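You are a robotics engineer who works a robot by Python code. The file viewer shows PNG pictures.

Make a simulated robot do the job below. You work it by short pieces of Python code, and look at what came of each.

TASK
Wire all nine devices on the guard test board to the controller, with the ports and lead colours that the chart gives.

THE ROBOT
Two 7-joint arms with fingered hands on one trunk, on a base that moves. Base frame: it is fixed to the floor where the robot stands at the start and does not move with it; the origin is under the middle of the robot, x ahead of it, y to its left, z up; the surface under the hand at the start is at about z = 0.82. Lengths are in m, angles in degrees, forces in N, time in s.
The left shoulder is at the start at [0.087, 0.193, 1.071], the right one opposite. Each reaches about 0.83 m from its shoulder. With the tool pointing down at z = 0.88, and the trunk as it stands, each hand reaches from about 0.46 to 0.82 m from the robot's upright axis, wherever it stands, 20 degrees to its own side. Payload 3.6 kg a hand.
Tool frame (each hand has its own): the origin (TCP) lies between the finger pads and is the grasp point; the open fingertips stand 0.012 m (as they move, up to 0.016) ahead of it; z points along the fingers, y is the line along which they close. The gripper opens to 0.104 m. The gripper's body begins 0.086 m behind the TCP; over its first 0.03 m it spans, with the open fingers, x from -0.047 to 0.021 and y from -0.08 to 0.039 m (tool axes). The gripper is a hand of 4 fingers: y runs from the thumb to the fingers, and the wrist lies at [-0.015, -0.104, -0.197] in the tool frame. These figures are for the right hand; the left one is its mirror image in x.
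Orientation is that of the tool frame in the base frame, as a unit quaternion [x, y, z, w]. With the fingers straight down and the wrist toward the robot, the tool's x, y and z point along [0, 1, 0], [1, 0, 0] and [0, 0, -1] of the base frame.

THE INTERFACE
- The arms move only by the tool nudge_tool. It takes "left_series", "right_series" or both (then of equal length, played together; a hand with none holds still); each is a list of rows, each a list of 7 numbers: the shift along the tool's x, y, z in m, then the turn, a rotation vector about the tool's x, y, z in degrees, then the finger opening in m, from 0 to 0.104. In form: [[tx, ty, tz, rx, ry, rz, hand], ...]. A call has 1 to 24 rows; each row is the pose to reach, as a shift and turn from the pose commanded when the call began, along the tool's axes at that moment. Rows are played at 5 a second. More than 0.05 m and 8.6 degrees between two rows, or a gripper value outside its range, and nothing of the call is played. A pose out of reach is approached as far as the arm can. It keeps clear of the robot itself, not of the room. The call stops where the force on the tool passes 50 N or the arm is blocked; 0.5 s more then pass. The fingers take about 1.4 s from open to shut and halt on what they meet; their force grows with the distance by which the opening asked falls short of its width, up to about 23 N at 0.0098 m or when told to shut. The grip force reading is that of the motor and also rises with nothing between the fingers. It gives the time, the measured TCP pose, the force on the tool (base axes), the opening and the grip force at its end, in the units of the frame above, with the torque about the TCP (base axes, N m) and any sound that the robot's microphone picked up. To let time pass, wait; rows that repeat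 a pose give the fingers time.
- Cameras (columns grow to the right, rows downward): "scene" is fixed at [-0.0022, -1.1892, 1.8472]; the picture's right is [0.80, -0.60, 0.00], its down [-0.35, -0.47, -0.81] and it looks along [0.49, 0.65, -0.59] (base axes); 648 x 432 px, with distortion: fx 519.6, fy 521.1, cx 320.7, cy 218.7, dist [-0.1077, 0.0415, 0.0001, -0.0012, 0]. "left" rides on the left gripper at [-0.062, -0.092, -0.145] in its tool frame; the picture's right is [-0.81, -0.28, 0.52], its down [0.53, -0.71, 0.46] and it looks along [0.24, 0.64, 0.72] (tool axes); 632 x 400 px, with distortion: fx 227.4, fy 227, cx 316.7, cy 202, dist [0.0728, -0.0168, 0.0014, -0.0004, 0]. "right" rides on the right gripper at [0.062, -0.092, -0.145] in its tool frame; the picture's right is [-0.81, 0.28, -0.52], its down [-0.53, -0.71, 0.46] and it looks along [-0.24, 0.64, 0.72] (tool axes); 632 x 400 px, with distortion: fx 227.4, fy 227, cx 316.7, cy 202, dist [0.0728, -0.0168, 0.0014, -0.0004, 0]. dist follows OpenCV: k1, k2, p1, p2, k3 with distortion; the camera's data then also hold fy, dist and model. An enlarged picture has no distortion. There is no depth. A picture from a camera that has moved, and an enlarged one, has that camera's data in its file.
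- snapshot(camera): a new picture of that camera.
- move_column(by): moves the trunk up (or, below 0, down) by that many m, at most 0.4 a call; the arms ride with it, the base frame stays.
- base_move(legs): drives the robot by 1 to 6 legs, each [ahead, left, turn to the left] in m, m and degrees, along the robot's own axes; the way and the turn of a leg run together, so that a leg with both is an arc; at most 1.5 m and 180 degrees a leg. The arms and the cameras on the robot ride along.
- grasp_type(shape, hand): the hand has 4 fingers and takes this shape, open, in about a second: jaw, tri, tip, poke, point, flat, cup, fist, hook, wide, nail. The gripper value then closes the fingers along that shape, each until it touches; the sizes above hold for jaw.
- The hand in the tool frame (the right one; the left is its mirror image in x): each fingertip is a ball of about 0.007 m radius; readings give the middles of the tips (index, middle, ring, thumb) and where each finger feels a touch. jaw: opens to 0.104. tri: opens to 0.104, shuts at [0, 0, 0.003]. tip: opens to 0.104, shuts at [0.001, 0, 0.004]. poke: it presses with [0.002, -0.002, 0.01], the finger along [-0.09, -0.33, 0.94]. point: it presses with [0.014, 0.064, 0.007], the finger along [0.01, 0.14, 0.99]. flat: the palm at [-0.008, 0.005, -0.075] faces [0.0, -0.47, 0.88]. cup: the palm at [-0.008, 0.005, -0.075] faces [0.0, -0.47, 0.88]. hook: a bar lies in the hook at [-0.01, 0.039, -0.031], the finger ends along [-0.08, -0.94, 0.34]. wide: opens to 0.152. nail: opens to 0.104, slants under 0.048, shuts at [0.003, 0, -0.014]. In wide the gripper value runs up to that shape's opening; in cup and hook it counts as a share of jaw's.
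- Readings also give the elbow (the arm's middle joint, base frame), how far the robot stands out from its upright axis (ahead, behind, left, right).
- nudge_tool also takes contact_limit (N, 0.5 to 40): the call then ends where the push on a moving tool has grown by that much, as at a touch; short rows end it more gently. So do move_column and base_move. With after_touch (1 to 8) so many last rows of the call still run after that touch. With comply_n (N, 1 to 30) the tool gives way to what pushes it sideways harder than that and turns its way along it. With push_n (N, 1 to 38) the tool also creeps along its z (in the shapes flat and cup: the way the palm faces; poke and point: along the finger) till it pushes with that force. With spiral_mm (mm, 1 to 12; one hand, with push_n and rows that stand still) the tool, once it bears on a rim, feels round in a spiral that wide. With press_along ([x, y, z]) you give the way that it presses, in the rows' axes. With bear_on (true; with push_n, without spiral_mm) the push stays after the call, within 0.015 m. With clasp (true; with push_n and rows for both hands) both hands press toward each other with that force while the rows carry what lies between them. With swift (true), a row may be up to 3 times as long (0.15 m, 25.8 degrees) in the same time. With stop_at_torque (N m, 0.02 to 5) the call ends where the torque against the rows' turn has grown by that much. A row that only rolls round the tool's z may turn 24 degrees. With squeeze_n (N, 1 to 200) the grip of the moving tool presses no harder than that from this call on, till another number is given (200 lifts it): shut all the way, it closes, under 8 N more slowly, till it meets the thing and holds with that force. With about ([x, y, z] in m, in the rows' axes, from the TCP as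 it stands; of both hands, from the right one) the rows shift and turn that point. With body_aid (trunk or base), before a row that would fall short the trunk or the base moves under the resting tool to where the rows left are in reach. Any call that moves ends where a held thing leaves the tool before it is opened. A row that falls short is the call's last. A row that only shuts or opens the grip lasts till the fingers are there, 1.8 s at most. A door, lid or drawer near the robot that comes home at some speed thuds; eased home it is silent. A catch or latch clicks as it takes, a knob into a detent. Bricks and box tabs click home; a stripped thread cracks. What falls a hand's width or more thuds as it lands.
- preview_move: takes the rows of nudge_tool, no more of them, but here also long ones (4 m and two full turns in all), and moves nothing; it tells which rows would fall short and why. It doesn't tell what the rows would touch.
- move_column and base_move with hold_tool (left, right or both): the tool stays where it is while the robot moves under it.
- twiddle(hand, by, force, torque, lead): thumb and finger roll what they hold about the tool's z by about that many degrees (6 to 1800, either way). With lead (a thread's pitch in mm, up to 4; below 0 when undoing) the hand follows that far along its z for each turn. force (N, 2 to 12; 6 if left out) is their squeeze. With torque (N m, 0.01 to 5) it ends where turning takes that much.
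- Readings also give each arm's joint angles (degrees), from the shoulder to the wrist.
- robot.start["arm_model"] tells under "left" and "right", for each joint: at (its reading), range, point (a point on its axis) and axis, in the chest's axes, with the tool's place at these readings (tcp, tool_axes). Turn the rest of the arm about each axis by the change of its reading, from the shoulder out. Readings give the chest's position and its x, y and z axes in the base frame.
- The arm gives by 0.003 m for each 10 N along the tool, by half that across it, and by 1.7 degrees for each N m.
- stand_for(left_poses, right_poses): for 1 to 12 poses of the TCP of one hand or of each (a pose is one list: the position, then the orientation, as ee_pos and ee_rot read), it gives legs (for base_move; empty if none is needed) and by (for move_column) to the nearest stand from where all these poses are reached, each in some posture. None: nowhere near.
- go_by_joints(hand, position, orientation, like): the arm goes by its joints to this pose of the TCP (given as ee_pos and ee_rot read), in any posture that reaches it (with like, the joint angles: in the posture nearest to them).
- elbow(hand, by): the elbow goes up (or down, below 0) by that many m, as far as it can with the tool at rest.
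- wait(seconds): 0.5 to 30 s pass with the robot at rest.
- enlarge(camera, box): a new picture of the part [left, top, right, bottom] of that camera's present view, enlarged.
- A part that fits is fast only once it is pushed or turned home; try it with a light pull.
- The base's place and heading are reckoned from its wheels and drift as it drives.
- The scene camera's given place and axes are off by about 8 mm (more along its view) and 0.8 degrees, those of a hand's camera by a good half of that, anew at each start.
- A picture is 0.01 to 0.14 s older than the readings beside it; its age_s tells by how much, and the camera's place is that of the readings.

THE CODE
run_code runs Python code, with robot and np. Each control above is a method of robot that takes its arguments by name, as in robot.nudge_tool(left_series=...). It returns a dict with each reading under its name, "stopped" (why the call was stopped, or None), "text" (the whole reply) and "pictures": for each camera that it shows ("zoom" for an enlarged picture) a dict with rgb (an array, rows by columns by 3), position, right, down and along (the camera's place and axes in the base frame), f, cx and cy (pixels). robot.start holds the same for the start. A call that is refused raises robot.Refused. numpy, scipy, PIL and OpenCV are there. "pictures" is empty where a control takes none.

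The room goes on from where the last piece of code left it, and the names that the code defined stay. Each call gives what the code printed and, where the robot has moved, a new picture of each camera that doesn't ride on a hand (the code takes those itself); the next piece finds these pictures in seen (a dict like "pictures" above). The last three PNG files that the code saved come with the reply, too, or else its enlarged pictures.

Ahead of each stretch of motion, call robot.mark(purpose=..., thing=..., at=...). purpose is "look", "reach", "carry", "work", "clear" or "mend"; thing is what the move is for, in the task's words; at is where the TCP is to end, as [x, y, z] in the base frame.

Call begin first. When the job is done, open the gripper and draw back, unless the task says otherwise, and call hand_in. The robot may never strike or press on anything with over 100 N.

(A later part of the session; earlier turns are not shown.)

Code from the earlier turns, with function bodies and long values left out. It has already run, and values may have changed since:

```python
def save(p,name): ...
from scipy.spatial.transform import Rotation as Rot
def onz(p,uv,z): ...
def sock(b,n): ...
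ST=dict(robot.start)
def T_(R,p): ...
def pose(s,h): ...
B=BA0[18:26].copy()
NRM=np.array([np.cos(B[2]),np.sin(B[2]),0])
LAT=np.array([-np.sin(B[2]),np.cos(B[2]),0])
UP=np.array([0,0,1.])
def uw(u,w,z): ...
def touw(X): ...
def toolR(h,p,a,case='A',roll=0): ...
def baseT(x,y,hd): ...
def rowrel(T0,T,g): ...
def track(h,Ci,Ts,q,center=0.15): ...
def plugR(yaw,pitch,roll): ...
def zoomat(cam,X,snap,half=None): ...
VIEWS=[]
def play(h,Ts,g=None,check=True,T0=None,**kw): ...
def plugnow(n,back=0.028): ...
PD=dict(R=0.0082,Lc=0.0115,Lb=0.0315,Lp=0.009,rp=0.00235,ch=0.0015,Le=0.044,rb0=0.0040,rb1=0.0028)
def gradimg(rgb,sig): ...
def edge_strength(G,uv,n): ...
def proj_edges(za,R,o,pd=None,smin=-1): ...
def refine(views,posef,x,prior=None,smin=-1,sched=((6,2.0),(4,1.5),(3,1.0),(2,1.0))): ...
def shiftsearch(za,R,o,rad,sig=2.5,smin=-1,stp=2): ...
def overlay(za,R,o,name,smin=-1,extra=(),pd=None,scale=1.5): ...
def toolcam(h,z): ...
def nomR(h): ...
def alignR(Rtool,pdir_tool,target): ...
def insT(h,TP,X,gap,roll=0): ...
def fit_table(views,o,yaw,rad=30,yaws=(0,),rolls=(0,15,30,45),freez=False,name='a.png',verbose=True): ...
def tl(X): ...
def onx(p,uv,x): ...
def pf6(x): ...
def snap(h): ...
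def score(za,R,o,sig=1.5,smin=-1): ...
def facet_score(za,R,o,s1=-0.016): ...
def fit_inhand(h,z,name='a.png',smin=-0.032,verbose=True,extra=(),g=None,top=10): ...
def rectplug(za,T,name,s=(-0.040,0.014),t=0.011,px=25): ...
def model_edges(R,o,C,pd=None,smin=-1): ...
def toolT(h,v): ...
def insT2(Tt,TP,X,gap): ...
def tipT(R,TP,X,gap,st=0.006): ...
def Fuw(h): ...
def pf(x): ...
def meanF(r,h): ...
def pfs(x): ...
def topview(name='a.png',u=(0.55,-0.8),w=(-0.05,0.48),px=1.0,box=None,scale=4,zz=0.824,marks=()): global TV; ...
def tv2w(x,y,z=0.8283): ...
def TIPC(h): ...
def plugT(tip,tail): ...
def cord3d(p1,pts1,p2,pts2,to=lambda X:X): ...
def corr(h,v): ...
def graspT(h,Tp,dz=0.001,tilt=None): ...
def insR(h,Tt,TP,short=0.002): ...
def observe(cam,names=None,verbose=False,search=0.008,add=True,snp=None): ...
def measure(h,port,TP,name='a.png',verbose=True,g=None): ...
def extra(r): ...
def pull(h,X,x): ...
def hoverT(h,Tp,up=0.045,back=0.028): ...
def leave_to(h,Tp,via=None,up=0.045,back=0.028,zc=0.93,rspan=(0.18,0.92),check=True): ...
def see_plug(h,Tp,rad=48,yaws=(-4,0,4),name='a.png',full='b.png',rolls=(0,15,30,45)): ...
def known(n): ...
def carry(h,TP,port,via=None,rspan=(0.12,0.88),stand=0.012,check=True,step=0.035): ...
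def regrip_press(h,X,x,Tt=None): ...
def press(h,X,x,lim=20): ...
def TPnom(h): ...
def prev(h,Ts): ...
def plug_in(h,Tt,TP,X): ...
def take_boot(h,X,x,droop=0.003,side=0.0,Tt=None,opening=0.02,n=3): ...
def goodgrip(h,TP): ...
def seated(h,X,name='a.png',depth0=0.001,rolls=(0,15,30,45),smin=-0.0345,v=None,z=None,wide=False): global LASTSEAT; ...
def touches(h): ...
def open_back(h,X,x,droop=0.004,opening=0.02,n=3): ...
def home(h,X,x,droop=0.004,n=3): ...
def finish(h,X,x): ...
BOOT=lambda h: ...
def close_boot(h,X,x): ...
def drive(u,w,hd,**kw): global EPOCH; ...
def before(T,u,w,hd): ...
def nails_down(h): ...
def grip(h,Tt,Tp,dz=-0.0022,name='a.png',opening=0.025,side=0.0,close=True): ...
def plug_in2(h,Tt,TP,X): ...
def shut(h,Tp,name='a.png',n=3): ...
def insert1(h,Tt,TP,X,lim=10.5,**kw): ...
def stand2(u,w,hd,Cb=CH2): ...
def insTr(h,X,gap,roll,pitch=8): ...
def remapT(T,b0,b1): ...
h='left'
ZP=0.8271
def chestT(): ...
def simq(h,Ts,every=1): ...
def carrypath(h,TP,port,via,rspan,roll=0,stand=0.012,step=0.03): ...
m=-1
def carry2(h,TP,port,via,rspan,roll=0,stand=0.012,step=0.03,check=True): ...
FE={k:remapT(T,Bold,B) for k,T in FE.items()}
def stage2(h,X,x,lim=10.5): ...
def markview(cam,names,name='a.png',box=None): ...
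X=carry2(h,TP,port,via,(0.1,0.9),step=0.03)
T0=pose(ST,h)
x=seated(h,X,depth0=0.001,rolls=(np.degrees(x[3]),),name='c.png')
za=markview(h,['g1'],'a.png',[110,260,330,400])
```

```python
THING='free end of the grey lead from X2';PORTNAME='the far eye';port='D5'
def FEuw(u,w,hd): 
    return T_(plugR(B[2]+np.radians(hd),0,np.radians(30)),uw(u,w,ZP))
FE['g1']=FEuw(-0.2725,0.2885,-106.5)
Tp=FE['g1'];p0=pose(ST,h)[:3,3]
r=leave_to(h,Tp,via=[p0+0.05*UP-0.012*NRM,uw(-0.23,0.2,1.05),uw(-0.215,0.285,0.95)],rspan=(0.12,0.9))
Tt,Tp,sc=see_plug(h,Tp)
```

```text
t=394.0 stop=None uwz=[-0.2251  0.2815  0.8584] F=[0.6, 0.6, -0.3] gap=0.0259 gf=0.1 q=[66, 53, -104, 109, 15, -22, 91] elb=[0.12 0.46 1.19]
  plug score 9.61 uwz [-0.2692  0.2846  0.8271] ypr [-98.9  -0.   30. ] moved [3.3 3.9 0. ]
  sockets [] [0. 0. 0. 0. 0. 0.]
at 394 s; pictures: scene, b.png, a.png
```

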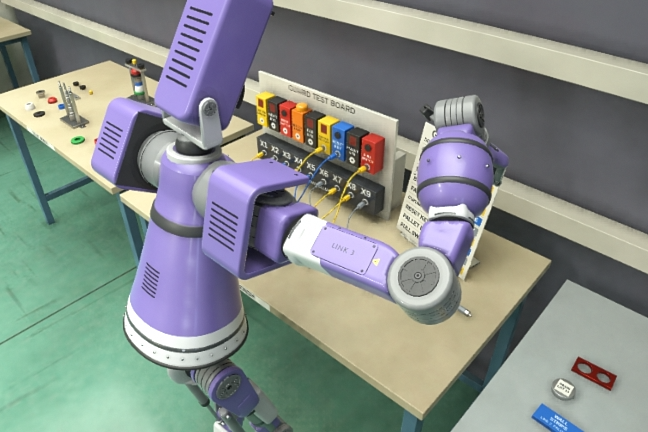

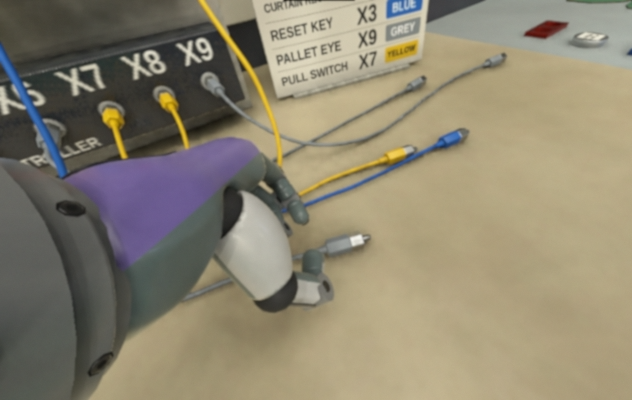

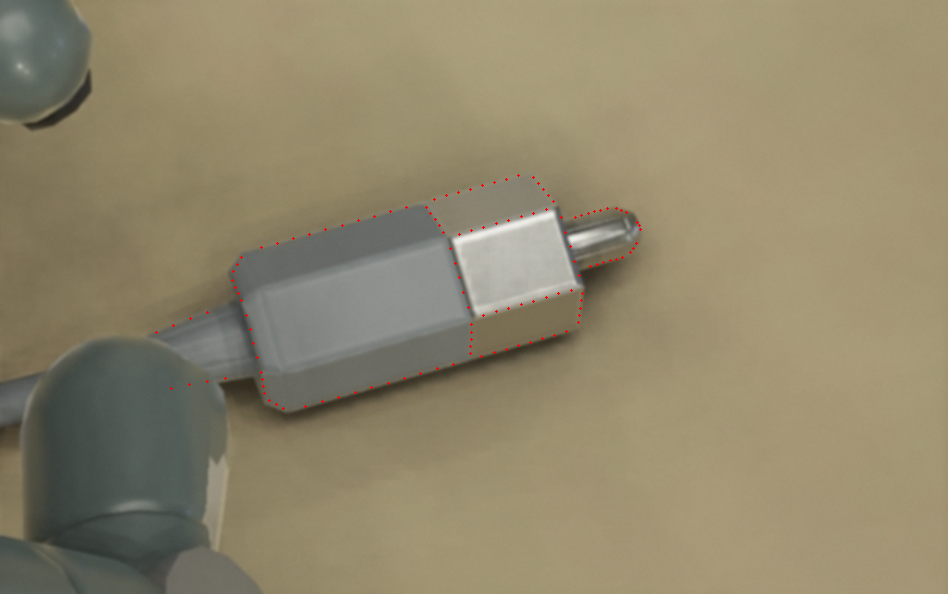

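```python
TP,sc=grip(h,Tt,Tp,dz=-0.0003)
print(touches(h),Fuw(h),ST['left_fingertips']); 
if TP is not None: print(goodgrip(h,TP))
save(snap(h),'b.png')
```

```text
t=395.5 stop=None uwz=[-0.2491  0.2784  0.814 ] F=[-0.3, 1.8, 5.1] gap=0.0262 gf=0.1 q=[61, 46, -103, 99, 10, -19, 93] elb=[0.09 0.45 1.16]
   > left_touch: [[0.0034, 0.0229, -0.0089], [0.0119, 0.0008, -0.0233], -, [0.0021, -0.023, -0.0081]]
t=396.6 stop=None uwz=[-0.2495  0.279   0.8146] F=[-0.2, 0.9, -0.4] gap=0.0124 gf=5.4 q=[61, 46, -103, 99, 10, -19, 93] elb=[0.09 0.45 1.15]
   > left_touch: [[-0.0035, 0.0067, -0.0133], -, -, [-0.002, -0.0103, -0.0141]]
  F [ 0.9  0.  -0.4]
  score 7.29 (8.87,1.59) front [-24.8  -3.6  -4.1] ypr [-0.7 -0.5 34.4] grip pt [ -1.7  -3.3 -16.1]
  score 2.87 (6.26,3.39) front [-22.6  -4.3  -0.2] ypr [ 0.2 -3.5  5. ] grip pt [ -0.2  -4.4 -13.4]
  score 2.55 (5.39,2.84) front [-22.8  -3.7  -0.7] ypr [-0.4 -4.6 16.6] grip pt [ -0.6  -3.5 -14.3]
[[-0.0035, 0.0067, -0.0133], None, None, [-0.002, -0.0103, -0.0141]] [ 0.9  0.  -0.4] [[-0.0035, 0.0115, -0.0135], [0.0076, -0.0033, -0.0497], [0.025, -0.0075, -0.0586], [-0.0024, -0.0152, -0.0166]]
True
at 397 s; pictures: scene, a.png, b.png
```

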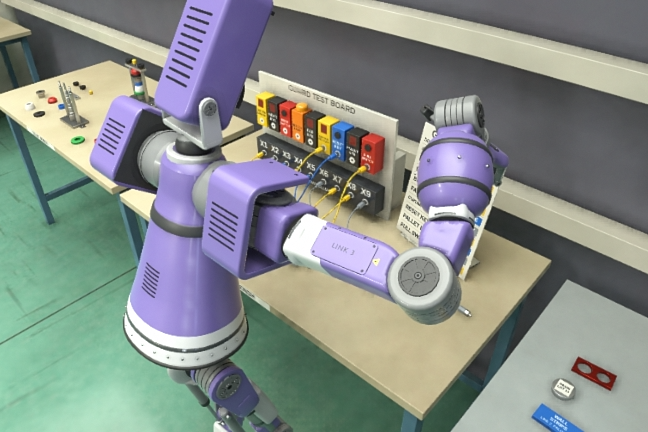

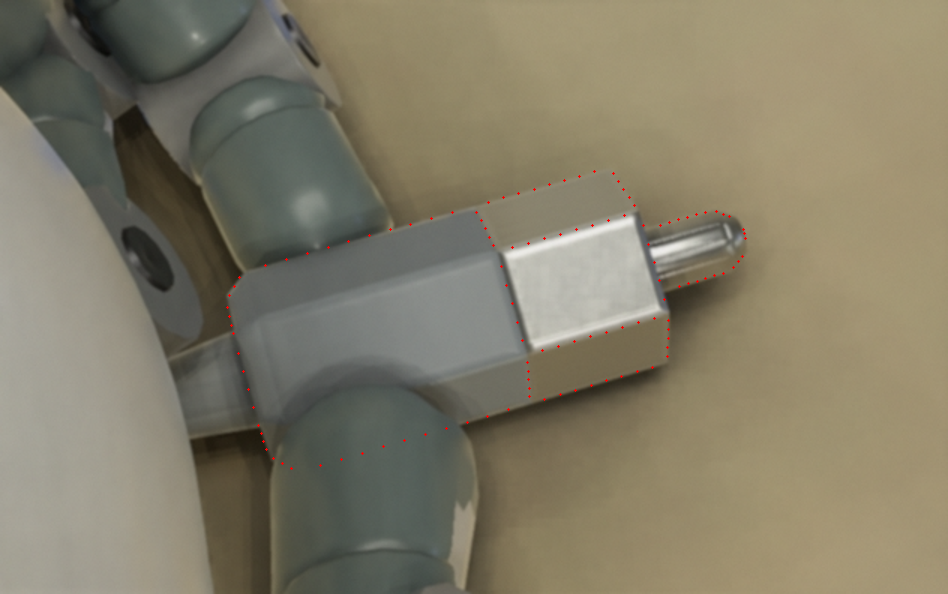

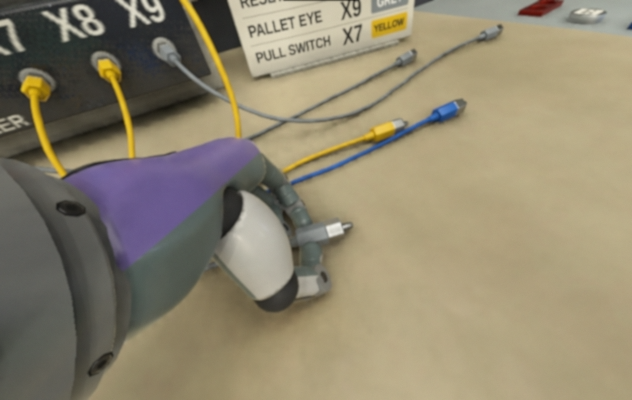

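```python
p0=pose(ST,h)[:3,3];Ti=insT(h,TP,sock(B,port),0.012);p1=Ti[:3,3]
via=[p0+0.055*UP-0.004*NRM,uw(-0.11,0.29,0.96),uw(0.0,0.17,1.015),p1-0.04*NRM]
X=carry2(h,TP,port,via,(0.1,0.88),step=0.03)
print(touches(h),Fuw(h))
save(snap(h),'b.png')
Tt,TP=measure(h,port,TP,g=[0.003*m,-0.002,-0.015])
```

```text
t=401.5 stop=None uwz=[0.0026 0.0423 1.0114] F=[0.0, -0.1, 0.2] gap=0.01 gf=5.0 q=[76, 38, -76, 78, 27, -92, 139] elb=[0.05 0.39 1.21]
   > left_touch: [[-0.0029, 0.0068, -0.0131], -, -, [-0.0014, -0.0086, -0.0129]]
[[-0.0029, 0.0068, -0.0131], None, None, [-0.0014, -0.0086, -0.0129]] [-0.1  0.   0.2]
  score 4.86 (9.00,4.15) front [-25.6  -2.6  -4.7] ypr [-0.4  5.6 37.6] grip pt [ -1.4  -2.4 -14.1]
  score 4.46 (8.95,4.49) front [-25.4  -2.   -3.8] ypr [-0.1  5.5 34.3] grip pt [ -1.2  -1.9 -13.3]
  score 0.06 (5.82,5.75) front [-25.9  -2.   -5.2] ypr [-6.8  3.   8.4] grip pt [ -2.3   1.1 -15.7]
 sockets ['D3', 'D4', 'D5'] dv [ 1.81 -2.09  0.43  0.03  0.1  -0.02] cost 5.5
 tip-socket uwz mm [ 2.2  11.89  2.64] axis lat,up deg [0.4 6.8]
at 401 s; pictures: scene, b.png, a.png
```

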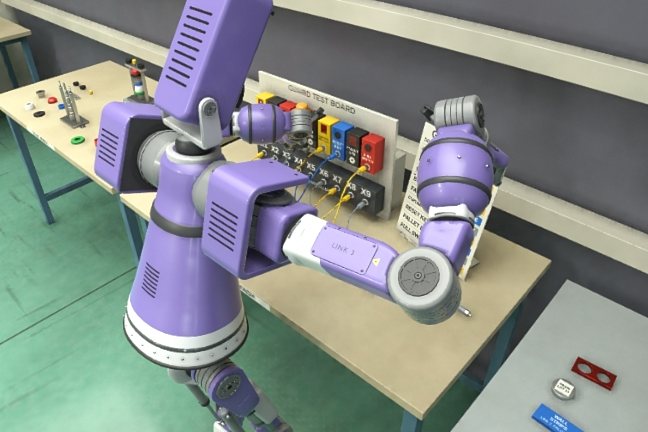

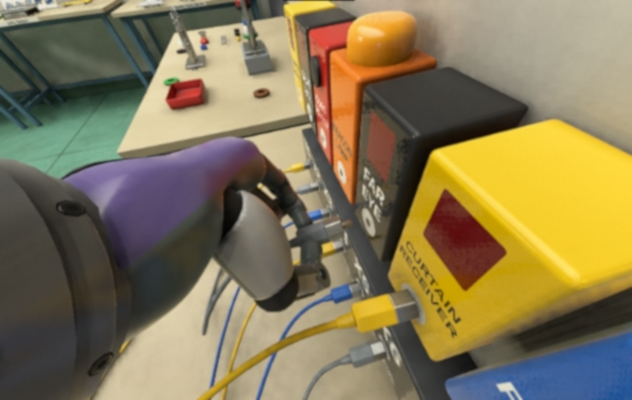

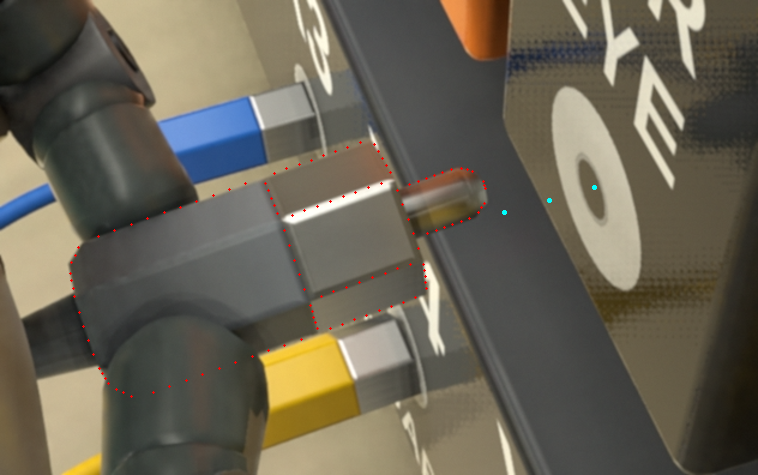

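```python
def plug_in3(h,Tt,TP,X):
    r=insert1(h,Tt,TP,X,lim=4.0,squeeze_n=8)
    roll=np.degrees(Rot.from_matrix((Tt@TP)[:3,:3]).as_euler('ZYX')[2])
    x=seated(h,X,depth0=0.0055,rolls=(roll,roll+8),name='c.png')
    if x[0]>0.0068: print('NOT IN THE HOLE');return x,False
    if x[0]>0.0046: x=stage2(h,X,x)
    if x[0]>0.0056 or np.abs(x[1:3]).max()>np.radians(7): print('NOT IN ENOUGH');return x,False
    return home(h,X,x)
def pull(h,X,x):
    robot.mark(purpose='work',thing='light pull on '+THING,at=[float(v) for v in pose(ST,h)[:3,3]-0.004*NRM])
    T0=pose(ST,h);Ts=[T_(T0[:3,:3],T0[:3,3]-NRM*k) for k in (0.004,0.008,0.009)]
    r=play(h,Ts,0.0,check=False,squeeze_n=200);print('  pull',Fuw(h))
    return seated(h,X,depth0=0.001,rolls=(np.degrees(x[3]),),name='c.png')
x,ok=plug_in3(h,Tt,TP,X);print(ok)
```

```text
t=403.6 stop=stopped in row 8 (left hand): the force on the tool changed by as much as was asked; the commanded pose now lies on the row's line, as far along as the tool got uwz=[0.0021 0.0281 1.0111] F=[-0.6, 0.7, -0.1] gap=0.0102 gf=7.1 q=[79, 32, -75, 66, 31, -92, 130] elb=[0.03 0.37 1.21]
   > left_touch: [[-0.003, 0.0067, -0.0127], -, -, [-0.0041, -0.0089, -0.0104]]
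   > stopped in row 8 (left hand): the force on the tool changed by as much as was asked; the commanded pose now lies on the row's line, as far along as the tool got
  lean 0.0 F [ 0.8  0.5 -0.1]
 seat: score 3.3 gap 6.90 mm, offs [-0.1  0. ], yaw/pitch/roll [-0.1  1.  36.5] ['D5']
NOT IN THE HOLE
False
at 404 s; pictures: scene, c.png
```

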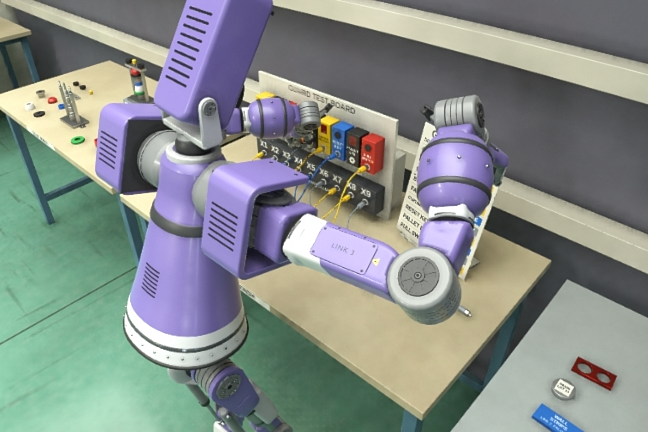

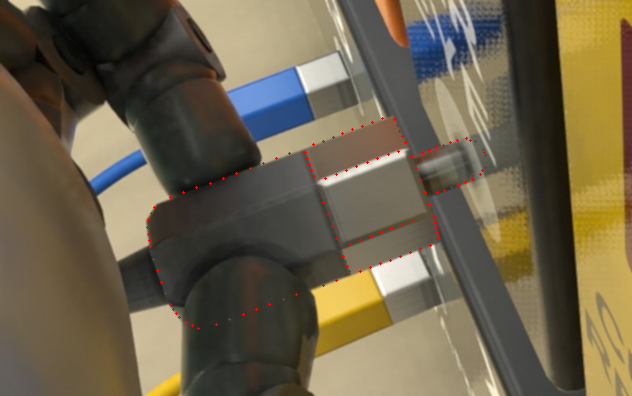

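```python
def stage2(h,X,x,lim=10.5):
    e=UP*np.clip(x[2]*0.032,-0.003,0.003)*0.8+LAT*np.clip(x[1]*0.032,-0.003,0.003)*0.8
    T0=pose(ST,h);Ts=[T_(T0[:3,:3],T0[:3,3]+NRM*k+e*min(1,k/0.003)) for k in (0.0015,0.0035,0.0055,0.0075,0.009,0.010)]
    r=play(h,Ts,0.0,check=False,contact_limit=max(5,lim-Fuw(h)[1]),squeeze_n=21);print('  F',Fuw(h))
    return seated(h,X,depth0=0.0045,rolls=(np.degrees(x[3]),np.degrees(x[3])+8),name='c.png')
x=stage2(h,X,x)
if x[0]>0.0056 or np.abs(x[1:3]).max()>np.radians(7): print('NOT IN ENOUGH')
else:
    x,ok=home(h,X,x);print(ok)
```

```text
t=405.5 stop=stopped in row 6 (left hand): the force on the tool changed by as much as was asked; the commanded pose now lies on the row's line, as far along as the tool got uwz=[0.0011 0.0233 1.0127] F=[-1.4, -3.5, -0.4] gap=0.0093 gf=20.7 q=[79, 31, -75, 64, 31, -92, 129] elb=[0.02 0.36 1.22]
   > left_touch: [[-0.0015, 0.0057, -0.0103], -, -, [-0.0041, -0.0089, -0.0107]]
   > stopped in row 6 (left hand): the force on the tool changed by as much as was asked; the commanded pose now lies on the row's line, as far along as the tool got
  F [-3.2  2.  -0.4]
 seat: score 2.5 gap 5.32 mm, offs [-1.2 -0.4], yaw/pitch/roll [-0.8  5.  28.1] []
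t=407.5 stop=None uwz=[0.0032 0.0445 1.0084] F=[-0.6, 0.0, 0.1] gap=0.0198 gf=0.0 q=[76, 36, -74, 76, 28, -93, 136] elb=[0.05 0.39 1.21]
 seat: score 3.5 gap 4.04 mm, offs [-0.1  0. ], yaw/pitch/roll [-3.9  6.5 29.1] ['D1', 'D2', 'D3', 'D4', 'D5']
  boot from tips uwz [ 1.3 -0.  -3.5]
t=409.4 stop=None uwz=[0.0022 0.0437 1.0059] F=[-0.9, -0.2, -0.4] gap=0.0007 gf=8.3 q=[75, 36, -74, 76, 28, -93, 136] elb=[0.05 0.39 1.21]
   > left_touch: [[-0.0045, 0.0015, -0.0147], -, -, [-0.0047, -0.0052, -0.0158]]
  F [-0.   0.9 -0.4]
 seat: score 3.5 gap 4.00 mm, offs [-0.1  0. ], yaw/pitch/roll [-3.2  6.  29.1] ['D1', 'D2', 'D3', 'D4', 'D5']
  boot off axis 2.5 -4.9 boot in tool [ -5.7  -1.9 -14.8]
t=411.7 stop=stopped in row 9 (left hand): the force on the tool changed by as much as was asked; the commanded pose now lies on the row's line, as far along as the tool got uwz=[0.0017 0.0367 1.0071] F=[-6.2, -1.0, -2.5] gap=0.0015 gf=11.8 q=[76, 35, -74, 73, 28, -92, 135] elb=[0.04 0.38 1.2 ]
   > left_touch: [[-0.0058, 0.0028, -0.0155], -, -, [-0.0022, -0.0044, -0.0185]]
   > heard: snap
   > stopped in row 9 (left hand): the force on the tool changed by as much as was asked; the commanded pose now lies on the row's line, as far along as the tool got
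  F [ 0.1  6.3 -2.5] moved 7.0
 seat: score 1.7 gap 0.05 mm, offs [ 0. -0.], yaw/pitch/roll [-3.   2.6 26.4] ['D4', 'D5']
t=412.6 stop=None uwz=[0.0009 0.0397 1.0086] F=[6.2, 2.6, -1.3] gap=0.0004 gf=22.8 q=[75, 36, -73, 75, 28, -93, 135] elb=[0.04 0.38 1.21]
   > left_touch: [[-0.006, 0.001, -0.0164], -, -, [-0.0042, -0.0044, -0.018]]
  pull [ 1.5 -6.6 -1.3]
 seat: score 1.9 gap 0.53 mm, offs [-0.   0.1], yaw/pitch/roll [-0.9 -0.4 29.1] ['D1', 'D2', 'D3', 'D4', 'D5']
True
at 413 s; pictures: scene, b.png, a.png, c.png
```

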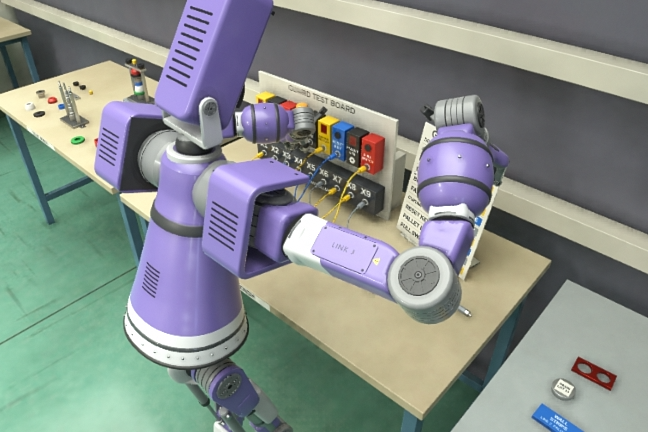

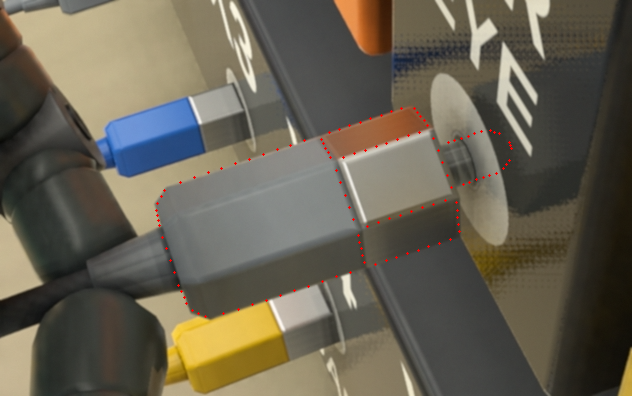

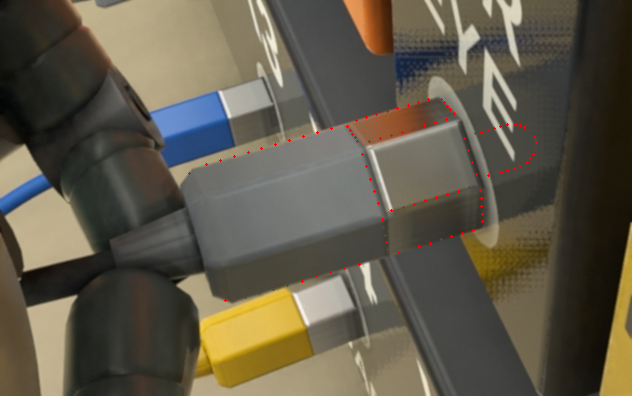

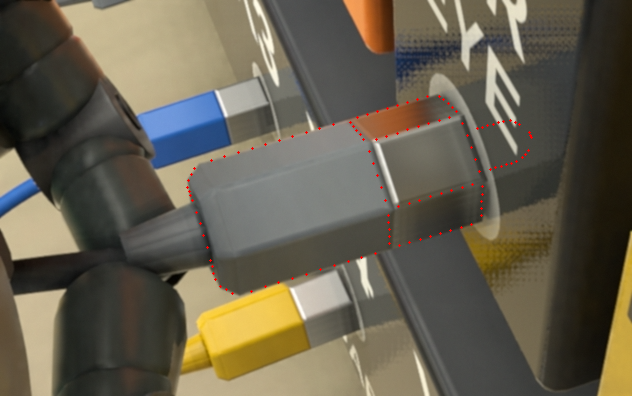

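```python
Ch=chestT();Cb=np.linalg.inv(baseT(*ST['robot x, y, heading']))@Ch
def evs(u,w,hd,items,verbose=False):
    Ci=np.linalg.inv(stand2(u,w,hd,Cb));out=[]
    for nm,T,q0 in items:
        q,e,mg=track(h,Ci,[T],np.array(q0,float))[0];out.append(f"{nm}:{(mg if e<1e-3 else -e*1000):.0f}(q4 {q[3]:.0f})")
    print((u,w,hd),' '.join(out))
qpk=[47,20,-87,80,5,-40,85];qin=[76,30,-74,70,28,-93,135]
items=[(n,graspT(h,FE[n],0),qpk) for n in ('g2','g3','b2')]+[(n,insTr(h,sock(B,n),-0.009,0),qin) for n in ('D8','D4','D2','D1')]
for st in [(-0.312,0.645,10.5),(-0.33,0.635,10.5),(-0.35,0.64,10.5),(-0.33,0.62,10.5),(-0.45,0.65,10.5),(-0.48,0.65,10.5),(-0.52,0.66,10.5),(-0.4,0.64,-5),(-0.35,0.64,-10),(-0.312,0.645,-10),(-0.312,0.645,-20),(-0.312,0.645,0)]:
    evs(*st,items)
for n in ('g3','g2'):
    print(n,robot.preview_move(left_series=[rowrel(pose(ST,h),T,0.02) for T in [T_(pose(ST,h)[:3,:3],uw(-0.1,0.2,1.08)),T_(graspT(h,FE[n],0)[:3,:3],uw(-0.4,0.25,0.95)),graspT(h,FE[n],0)]])['text'].split('\n')[:4])
```

```text
(-0.312, 0.645, 10.5) g2:-267(q4 23) g3:-114(q4 17) b2:34(q4 81) D8:13(q4 48) D4:26(q4 59) D2:41(q4 44) D1:19(q4 21)
(-0.33, 0.635, 10.5) g2:-246(q4 23) g3:-45(q4 12) b2:38(q4 86) D8:11(q4 56) D4:26(q4 62) D2:42(q4 46) D1:21(q4 23)
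(-0.35, 0.64, 10.5) g2:-227(q4 21) g3:5(q4 24) b2:41(q4 87) D8:12(q4 56) D4:29(q4 59) D2:35(q4 37) D1:-10(q4 23)
(-0.33, 0.62, 10.5) g2:-245(q4 24) g3:6(q4 30) b2:39(q4 88) D8:8(q4 63) D4:24(q4 68) D2:39(q4 54) D1:36(q4 38)
(-0.45, 0.65, 10.5) g2:-72(q4 12) g3:27(q4 51) b2:51(q4 93) D8:19(q4 59) D4:34(q4 36) D2:-35(q4 23) D1:-64(q4 23)
(-0.48, 0.65, 10.5) g2:7(q4 29) g3:33(q4 56) b2:49(q4 95) D8:21(q4 59) D4:20(q4 22) D2:-49(q4 23) D1:-80(q4 24)
(-0.52, 0.66, 10.5) g2:16(q4 39) g3:38(q4 57) b2:51(q4 93) D8:26(q4 54) D4:-22(q4 20) D2:-78(q4 22) D1:-112(q4 23)
(-0.4, 0.64, -5) g2:12(q4 31) g3:39(q4 66) b2:42(q4 102) D8:8(q4 81) D4:33(q4 72) D2:47(q4 49) D1:15(q4 17)
(-0.35, 0.64, -10) g2:-22(q4 18) g3:36(q4 62) b2:44(q4 100) D8:4(q4 83) D4:28(q4 82) D2:44(q4 66) D1:50(q4 52)
(-0.312, 0.645, -10) g2:-64(q4 20) g3:28(q4 50) b2:49(q4 95) D8:3(q4 78) D4:23(q4 83) D2:39(q4 71) D1:47(q4 60)
(-0.312, 0.645, -20) g2:-12(q4 20) g3:40(q4 63) b2:42(q4 102) D8:2(q4 88) D4:28(q4 91) D2:42(q4 78) D1:50(q4 67)
(-0.312, 0.645, 0) g2:-173(q4 20) g3:12(q4 30) b2:43(q4 89) D8:6(q4 65) D4:23(q4 73) D2:37(q4 60) D1:46(q4 48)
g3 ['left hand would fall short: row 3 (row 3: joint 2 at its end (1 is at the shoulder); short by 0.015 m and 0.0 degrees; the last pose is in reach with the trunk moved by -0.1 m; with body_aid the robot looks for a place from which the rows are in reach)', 'left fingertips at the last pose, as now bent (base frame): [[0.884, -0.489, 0.83], [0.87, -0.461, 0.863], [0.866, -0.443, 0.862], [0.871, -0.487, 0.83]]']
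g2 ['left hand would fall short: row 3 (row 3: joint 2 at its end (1 is at the shoulder); short by 0.1 m and 0.0 degrees; no clear posture reaches the last pose from here; it does with the base 0.0 m ahead and -0.1 to the left and the trunk moved by -0.15; with body_aid the robot looks for a place from which the rows are in reach)', 'left fingertips at the last pose, as now bent (base frame): [[0.874, -0.644, 0.83], [0.866, -0.614, 0.863], [0.865, -0.595, 0.862], [0.861, -0.639, 0.831]]']
at 413 s; pictures: scene
```

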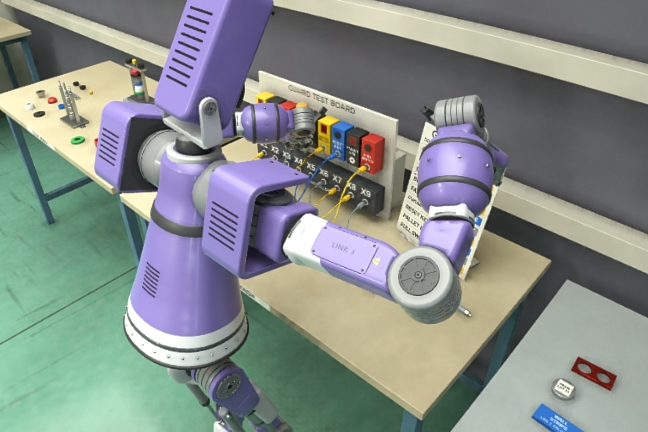

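```python
items=[(n,graspT(h,FE[n],0),qpk) for n in ('g2','g3','b2','y4','y1')]+[('D8r',insTr(h,sock(B,'D8'),-0.009,-12),qin)]+[(n,insTr(h,sock(B,n),-0.009,0),qin) for n in ('D8','D4','D3','D2','D1')]
cands=[(-0.4,0.64,-5),(-0.4,0.64,-8),(-0.39,0.64,-10),(-0.41,0.65,-10),(-0.42,0.65,-8),(-0.42,0.63,-5),(-0.43,0.64,-5),(-0.40,0.66,-15),(-0.38,0.66,-15)]
for st in cands: evs(*st,items)
def pv(st,Ts):
    T0=pose(ST,h);rows=[rowrel(T0,before(T,*st),0.02) for T in Ts]
    return robot.preview_move(left_series=rows)['text'].split('\n')[0][:260]
Rg=graspT(h,FE['g2'],0)[:3,:3]
for st in [(-0.4,0.64,-8),(-0.42,0.65,-8),(-0.41,0.65,-10)]:
    print(st)
    a=[T_(pose(ST,h)[:3,:3],uw(-0.15,0.2,1.08)),T_(Rg,uw(-0.5,0.2,0.95)),hoverT(h,FE['g2']),graspT(h,FE['g2'],-0.002),T_(Rg,uw(-0.55,0.16,0.92)),insTr(h,sock(B,'D8'),0.08,0),insTr(h,sock(B,'D8'),0.01,0),insTr(h,sock(B,'D8'),-0.009,0)]
    print('  g2',pv(st,a))
    print('  D1',pv(st,[insTr(h,sock(B,'D1'),0.08,0),insTr(h,sock(B,'D1'),-0.015,0,pitch=0)]))
    print('  y1',pv(st,[T_(graspT(h,FE['y1'],0)[:3,:3],uw(-0.08,0.3,1.0)),hoverT(h,FE['y1']),graspT(h,FE['y1'],-0.002)]))
    print('  sweep',pv(st,[T_(Rg,uw(-0.3,0.2,1.05)),T_(Rg,uw(-0.52,0.11,0.87)),T_(Rg,uw(-0.42,0.27,0.87)),T_(Rg,uw(-0.28,0.36,0.87)),T_(Rg,uw(-0.1,0.38,0.88)),T_(toolR(h,NRM*0.7-LAT*0.7,27),uw(0.08,0.31,0.93)),insTr(h,sock(B,'D2'),0.08,0),insTr(h,sock(B,'D2'),-0.009,0)]))
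```

```text
(-0.4, 0.64, -5) g2:12(q4 31) g3:39(q4 66) b2:42(q4 102) y4:44(q4 100) y1:-120(q4 105) D8r:15(q4 83) D8:8(q4 81) D4:33(q4 72) D3:41(q4 63) D2:47(q4 49) D1:15(q4 17)
(-0.4, 0.64, -8) g2:17(q4 38) g3:42(q4 69) b2:40(q4 104) y4:42(q4 102) y1:-108(q4 105) D8r:14(q4 86) D8:8(q4 84) D4:33(q4 75) D3:42(q4 66) D2:50(q4 53) D1:25(q4 27)
(-0.39, 0.64, -10) g2:17(q4 37) g3:43(q4 69) b2:40(q4 104) y4:41(q4 103) y1:-91(q4 106) D8r:14(q4 88) D8:7(q4 85) D4:33(q4 78) D3:41(q4 70) D2:49(q4 57) D1:35(q4 37)
(-0.41, 0.65, -10) g2:22(q4 42) g3:46(q4 70) b2:40(q4 104) y4:42(q4 102) y1:-120(q4 103) D8r:16(q4 85) D8:9(q4 83) D4:36(q4 72) D3:44(q4 62) D2:45(q4 47) D1:-4(q4 14)
(-0.42, 0.65, -8) g2:21(q4 42) g3:45(q4 69) b2:41(q4 103) y4:43(q4 101) y1:-138(q4 102) D8r:17(q4 83) D8:10(q4 81) D4:37(q4 69) D3:45(q4 58) D2:39(q4 41) D1:-14(q4 3)
(-0.42, 0.63, -5) g2:19(q4 45) g3:43(q4 71) b2:39(q4 105) y4:41(q4 103) y1:-135(q4 103) D8r:15(q4 87) D8:8(q4 85) D4:35(q4 73) D3:43(q4 63) D2:46(q4 48) D1:-3(q4 11)
(-0.43, 0.64, -5) g2:21(q4 45) g3:44(q4 70) b2:40(q4 104) y4:43(q4 101) y1:-156(q4 101) D8r:17(q4 84) D8:10(q4 82) D4:37(q4 68) D3:45(q4 57) D2:37(q4 39) D1:-18(q4 5)
(-0.4, 0.66, -15) g2:26(q4 43) g3:49(q4 71) b2:39(q4 105) y4:41(q4 103) y1:-106(q4 104) D8r:16(q4 87) D8:9(q4 85) D4:37(q4 74) D3:46(q4 65) D2:48(q4 50) D1:16(q4 18)
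(-0.38, 0.66, -15) g2:20(q4 34) g3:46(q4 68) b2:41(q4 103) y4:42(q4 102) y1:-86(q4 106) D8r:15(q4 86) D8:8(q4 84) D4:35(q4 77) D3:43(q4 68) D2:51(q4 56) D1:33(q4 35)
(-0.4, 0.64, -8)
  g2 every row is in reach
  D1 every row is in reach
  y1 every row is in reach
  sweep every row is in reach
(-0.42, 0.65, -8)
  g2 every row is in reach
  D1 left hand would fall short: row 2 (row 2: the arm is stretched; short by 0.009 m and 1.0 degrees; the last pose is in reach with the trunk moved by -0.05 m; with body_aid the robot looks for a place from which the rows are in reach)
  y1 every row is in reach
  sweep every row is in reach
(-0.41, 0.65, -10)
  g2 every row is in reach
  D1 every row is in reach
  y1 every row is in reach
  sweep every row is in reach
at 413 s; pictures: scene
```

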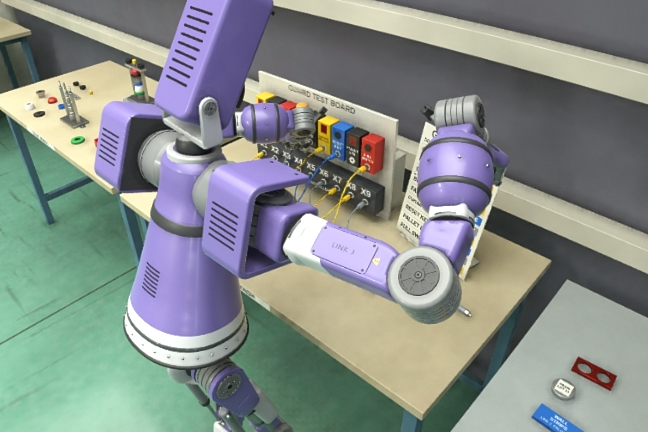

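```python
THING='free end of the yellow lead from X1';PORTNAME='the door switch';port='D3'
Tp=FE['y1'];p0=pose(ST,h)[:3,3]
r=leave_to(h,Tp,via=[p0+0.05*UP-0.012*NRM,uw(-0.02,0.21,1.05),uw(-0.08,0.36,0.94)],rspan=(0.12,0.9))
Tt,Tp,sc=see_plug(h,Tp)
```

```text
t=419.4 stop=None uwz=[-0.0903  0.3817  0.8592] F=[0.1, -0.2, -0.2] gap=0.0258 gf=0.1 q=[39, 79, -85, 115, 62, -4, 28] elb=[0.19 0.59 1.23]
  plug score 9.57 uwz [-0.142   0.3922  0.8271] ypr [-98.3   0.   27.6] moved [ 0.3 -1.7  0. ]
  sockets [] [0. 0. 0. 0. 0. 0.]
at 419 s; pictures: scene, b.png, a.png
```

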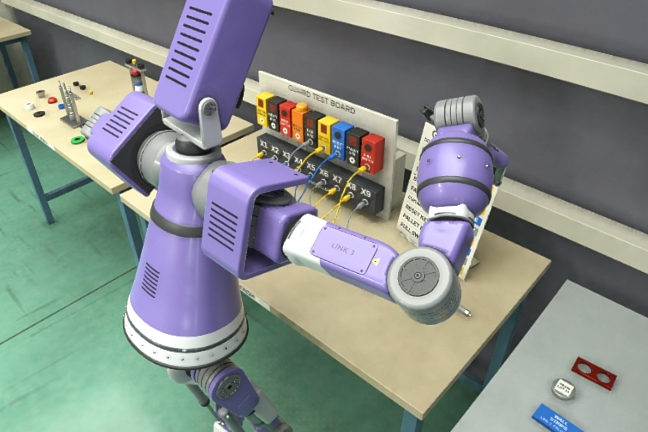

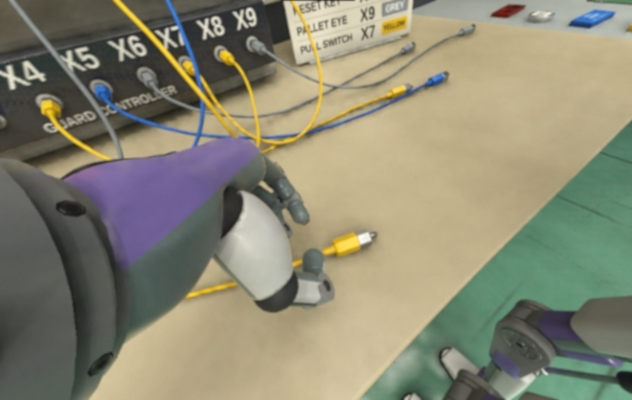

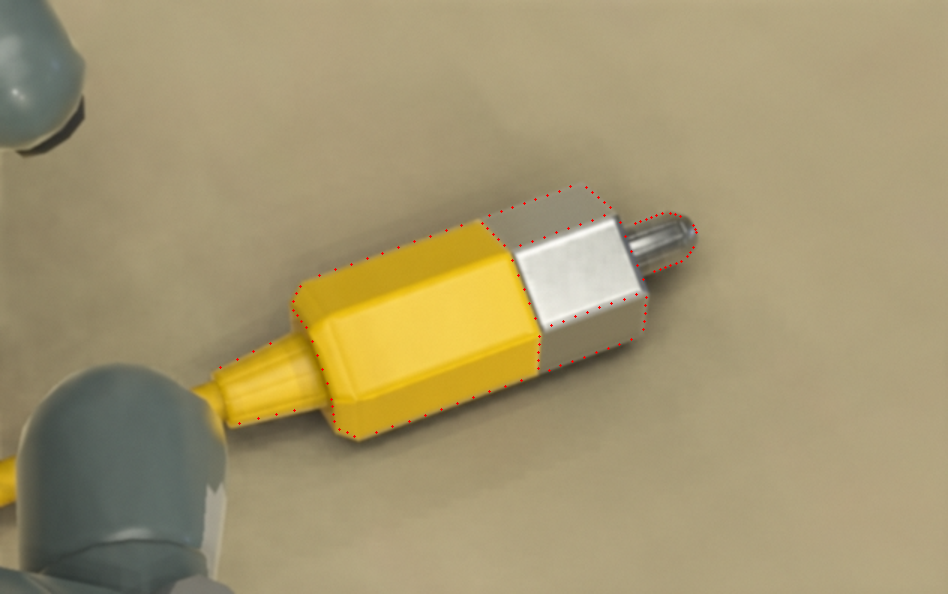

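```python
TP,sc=grip(h,Tt,Tp,dz=-0.0003)
print(touches(h),Fuw(h),ST['left_fingertips']); 
if TP is not None:
    print(goodgrip(h,TP))
    p0=pose(ST,h)[:3,3];Ti=insT(h,TP,sock(B,port),0.012);p1=Ti[:3,3]
    via=[p0+0.055*UP+0.005*NRM,uw(0.0,0.3,0.97),uw(0.11,0.17,1.015),p1-0.04*NRM]
    Ts,X,Ti=carrypath(h,TP,port,via,(0.1,0.88),0,step=0.03)
    print(len(Ts));prev(h,Ts);simq(h,Ts,3)
```

```text
t=420.8 stop=None uwz=[-0.1204  0.3843  0.8139] F=[0.4, 0.4, 1.9] gap=0.0258 gf=0.0 q=[16, 69, -62, 110, 39, -9, 44] elb=[0.17 0.61 1.17]
   > left_touch: [-, [0.0106, 0.0007, -0.0225], -, [0.0015, -0.0231, -0.0065]]
t=422.9 stop=None uwz=[-0.1203  0.384   0.8134] F=[-1.4, 0.0, 3.1] gap=0.01 gf=12.3 q=[16, 69, -63, 110, 39, -9, 44] elb=[0.16 0.61 1.17]
   > left_touch: [[-0.0039, 0.0068, -0.0142], -, -, [-0.0026, -0.0105, -0.0128]]
  F [0.2 1.4 3.1]
  score 5.97 (8.94,2.97) front [-26.3  -3.2  -3.6] ypr [-0.8 -0.6 41. ] grip pt [ -3.3  -2.8 -15.6]
  score 5.74 (8.86,3.12) front [-26.2  -2.7  -2.9] ypr [-0.8 -0.3 39.7] grip pt [ -3.   -2.4 -14.8]
  score 2.63 (6.46,3.83) front [-24.9   0.9  -0.9] ypr [ 3.1 -2.9  0.6] grip pt [ -2.4  -0.5 -13.9]
[[-0.0039, 0.0068, -0.0142], None, None, [-0.0026, -0.0105, -0.0128]] [0.2 1.4 3.1] [[-0.0031, 0.011, -0.0143], [0.0092, -0.0035, -0.0572], [0.0246, -0.0058, -0.0645], [-0.003, -0.0146, -0.0151]]
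True
22
  preview: every row is in reach
0 [ 17  70 -62 112  40 -10  45] 0.0 32
3 [  9  81 -48 122  33 -14  63] 0.0 22
6 [ -8  91 -28 127   3 -22 114] 0.0 17
9 [  2  92 -32 129   9 -38 125] 0.0 15
12 [  7  81 -24 126  21 -59 121] 0.0 18
15 [ 22  61 -21 114  19 -83 113] 0.0 30
18 [ 43  42 -25  90   6 -93 111] 0.0 22
21 [ 53  32 -24  71   0 -85 105] 0.0 30
at 423 s; pictures: scene, a.png
```

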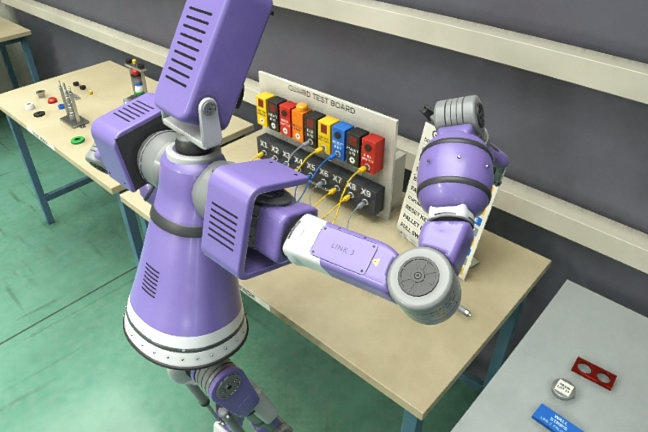

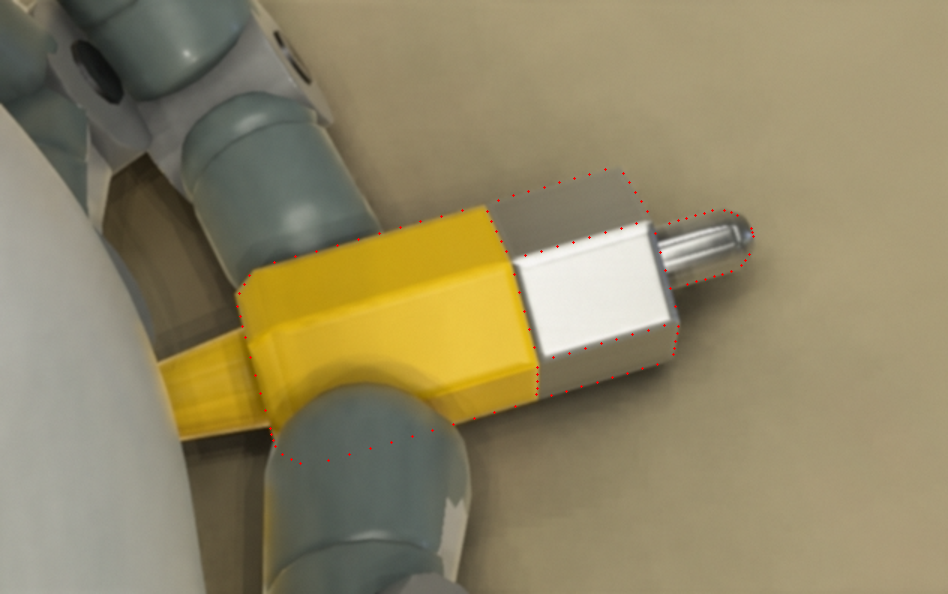

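```python
X=carry2(h,TP,port,via,(0.1,0.88),step=0.03)
print(touches(h),Fuw(h))
save(snap(h),'b.png')
Tt,TP=measure(h,port,TP,g=[0.003*m,-0.002,-0.015])
```

```text
t=427.8 stop=None uwz=[0.1227 0.045  1.0126] F=[-0.3, -0.2, -0.4] gap=0.0096 gf=5.5 q=[55, 37, -32, 72, 6, -86, 110] elb=[0.06 0.43 1.14]
   > left_touch: [[-0.0044, 0.0069, -0.015], -, -, [-0.0025, -0.0087, -0.0142]]
[[-0.0044, 0.0069, -0.015], None, None, [-0.0025, -0.0087, -0.0142]] [-0.1  0.3 -0.4]
  score 4.07 (9.00,4.93) front [-26.7  -3.2  -4.4] ypr [ -1.3   3.4 -10.8] grip pt [ -2.9  -2.7 -14.9]
  score 1.71 (6.91,5.21) front [-26.9  -2.4  -4.5] ypr [-7.3 -0.2  0.4] grip pt [ -4.    1.  -16.3]
 sockets ['D1', 'D2', 'D3', 'D4'] dv [-0.36 -2.06  1.83  0.07 -0.05 -0.01] cost 5.3
 tip-socket uwz mm [ 0.93 12.9   3.68] axis lat,up deg [-0.5  3.9]
at 428 s; pictures: scene, b.png, a.png
```

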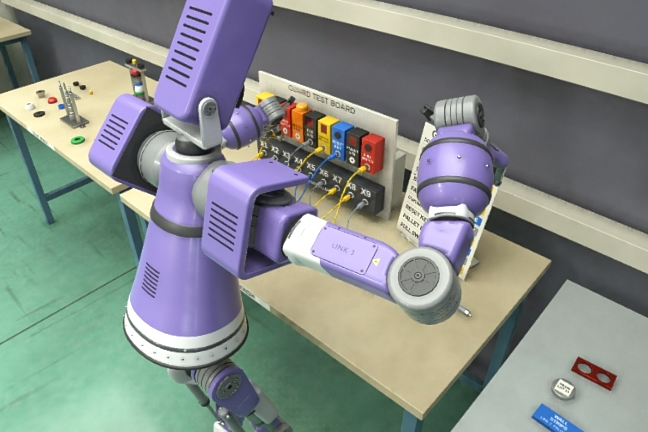

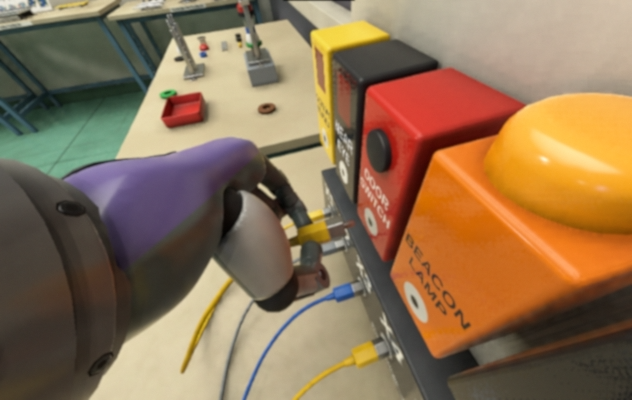

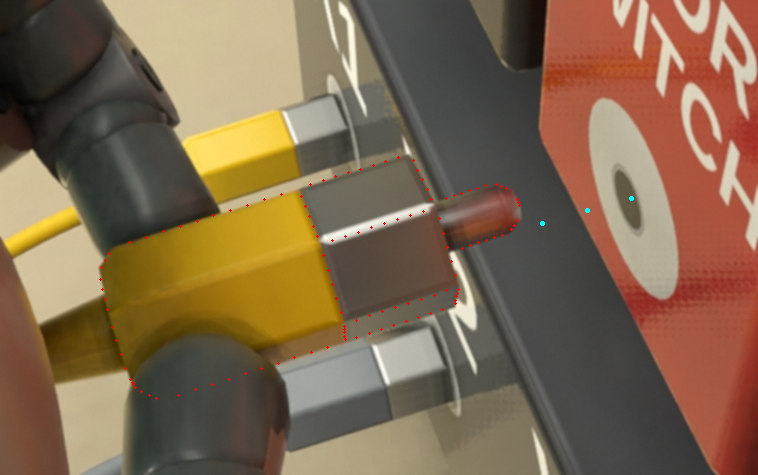

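```python
x,ok=plug_in(h,Tt,TP,X);print(ok)
```

```text
t=430.7 stop=stopped in row 10 (left hand): the force on the tool changed by as much as was asked; the commanded pose now lies on the row's line, as far along as the tool got uwz=[0.1232 0.0254 1.0103] F=[-5.0, -0.9, 0.8] gap=0.0084 gf=20.4 q=[62, 32, -34, 60, 5, -84, 106] elb=[0.04 0.4  1.16]
   > left_touch: [[-0.0054, 0.0055, -0.0135], -, -, [-0.0014, -0.0086, -0.0142]]
   > stopped in row 10 (left hand): the force on the tool changed by as much as was asked; the commanded pose now lies on the row's line, as far along as the tool got
  lean 0.0 F [-0.   5.1  0.8]
 seat: score 0.7 gap 6.18 mm, offs [-1.7 -0.3], yaw/pitch/roll [-4.1  0.5 -5.9] []
NOT IN ENOUGH
False
at 431 s; pictures: scene, a.png
```

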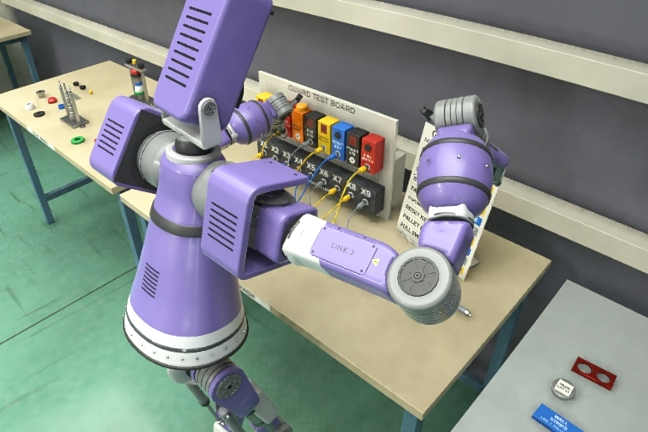

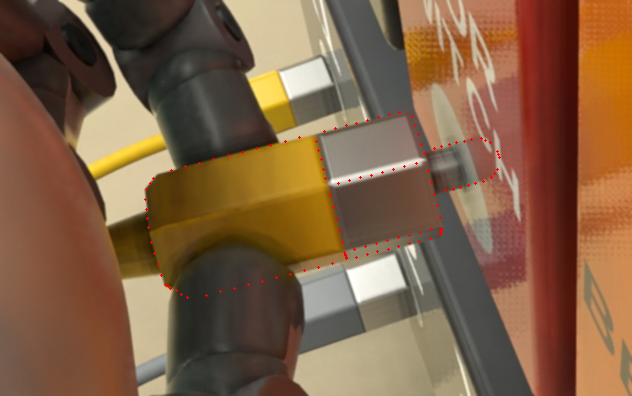

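```python
_seated0=seated
LASTDV=VIEWS[-1]['dv'].copy();print(VIEWS[-1]['ob'].keys(),LASTDV)
def seated(h,X,**kw):
    global LASTDV
    if kw.get('v') is None:
        v=observe(h,search=0.005,add=False)
        if not v['ob']: v['dv']=LASTDV.copy()
        else: LASTDV=v['dv'].copy()
        kw['v']=v
    return _seated0(h,X,**kw)
def measure(h,port,TP,name='a.png',verbose=True,g=None):
    global LASTDV
    s=snap(h);Tw=pose(ST,h)@TP
    z=zoomat(h,Tw[:3,3]-0.004*Tw[:3,0],s)
    TPn,sc=fit_inhand(h,z,name=None,smin=-0.0345,verbose=verbose,g=g)
    v=observe(h,snp=s);LASTDV=v['dv'].copy()
    Tt=toolT(h,v);Tw=Tt@TPn;tip=Tw[:3,3]+PD['Lp']*Tw[:3,0]
    X=sock(B,port);Ti=np.linalg.inv(Tt)
    overlay(toolcam(h,z),TPn[:3,:3],TPn[:3,3],name,-0.0345,extra=[Ti[:3,:3]@(X-k*NRM)+Ti[:3,3] for k in(0,0.005,0.01)],scale=1.2)
    print(' sockets',list(v['ob']),'dv',np.round(v['dv']*([1000]*3+[57.3]*3),2),'cost',round(v.get('cost',-1),1))
    print(' tip-socket uwz mm',np.round((touw(tip)-touw(X))*1000,2),'axis lat,up deg',np.round(np.degrees([Tw[:3,0]@LAT,Tw[2,0]]),1))
    return Tt,TPn
x=seated(h,X,depth0=0.0045,rolls=(50,42),name='a.png')
```

```text
dict_keys(['D1', 'D2', 'D3', 'D4']) [-0.0004 -0.0021  0.0018  0.0013 -0.0009 -0.0002]
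 seat: score 2.0 gap 5.89 mm, offs [0.9 0.4], yaw/pitch/roll [-4.6  0.9 54.4] []
at 431 s; pictures: a.png
```

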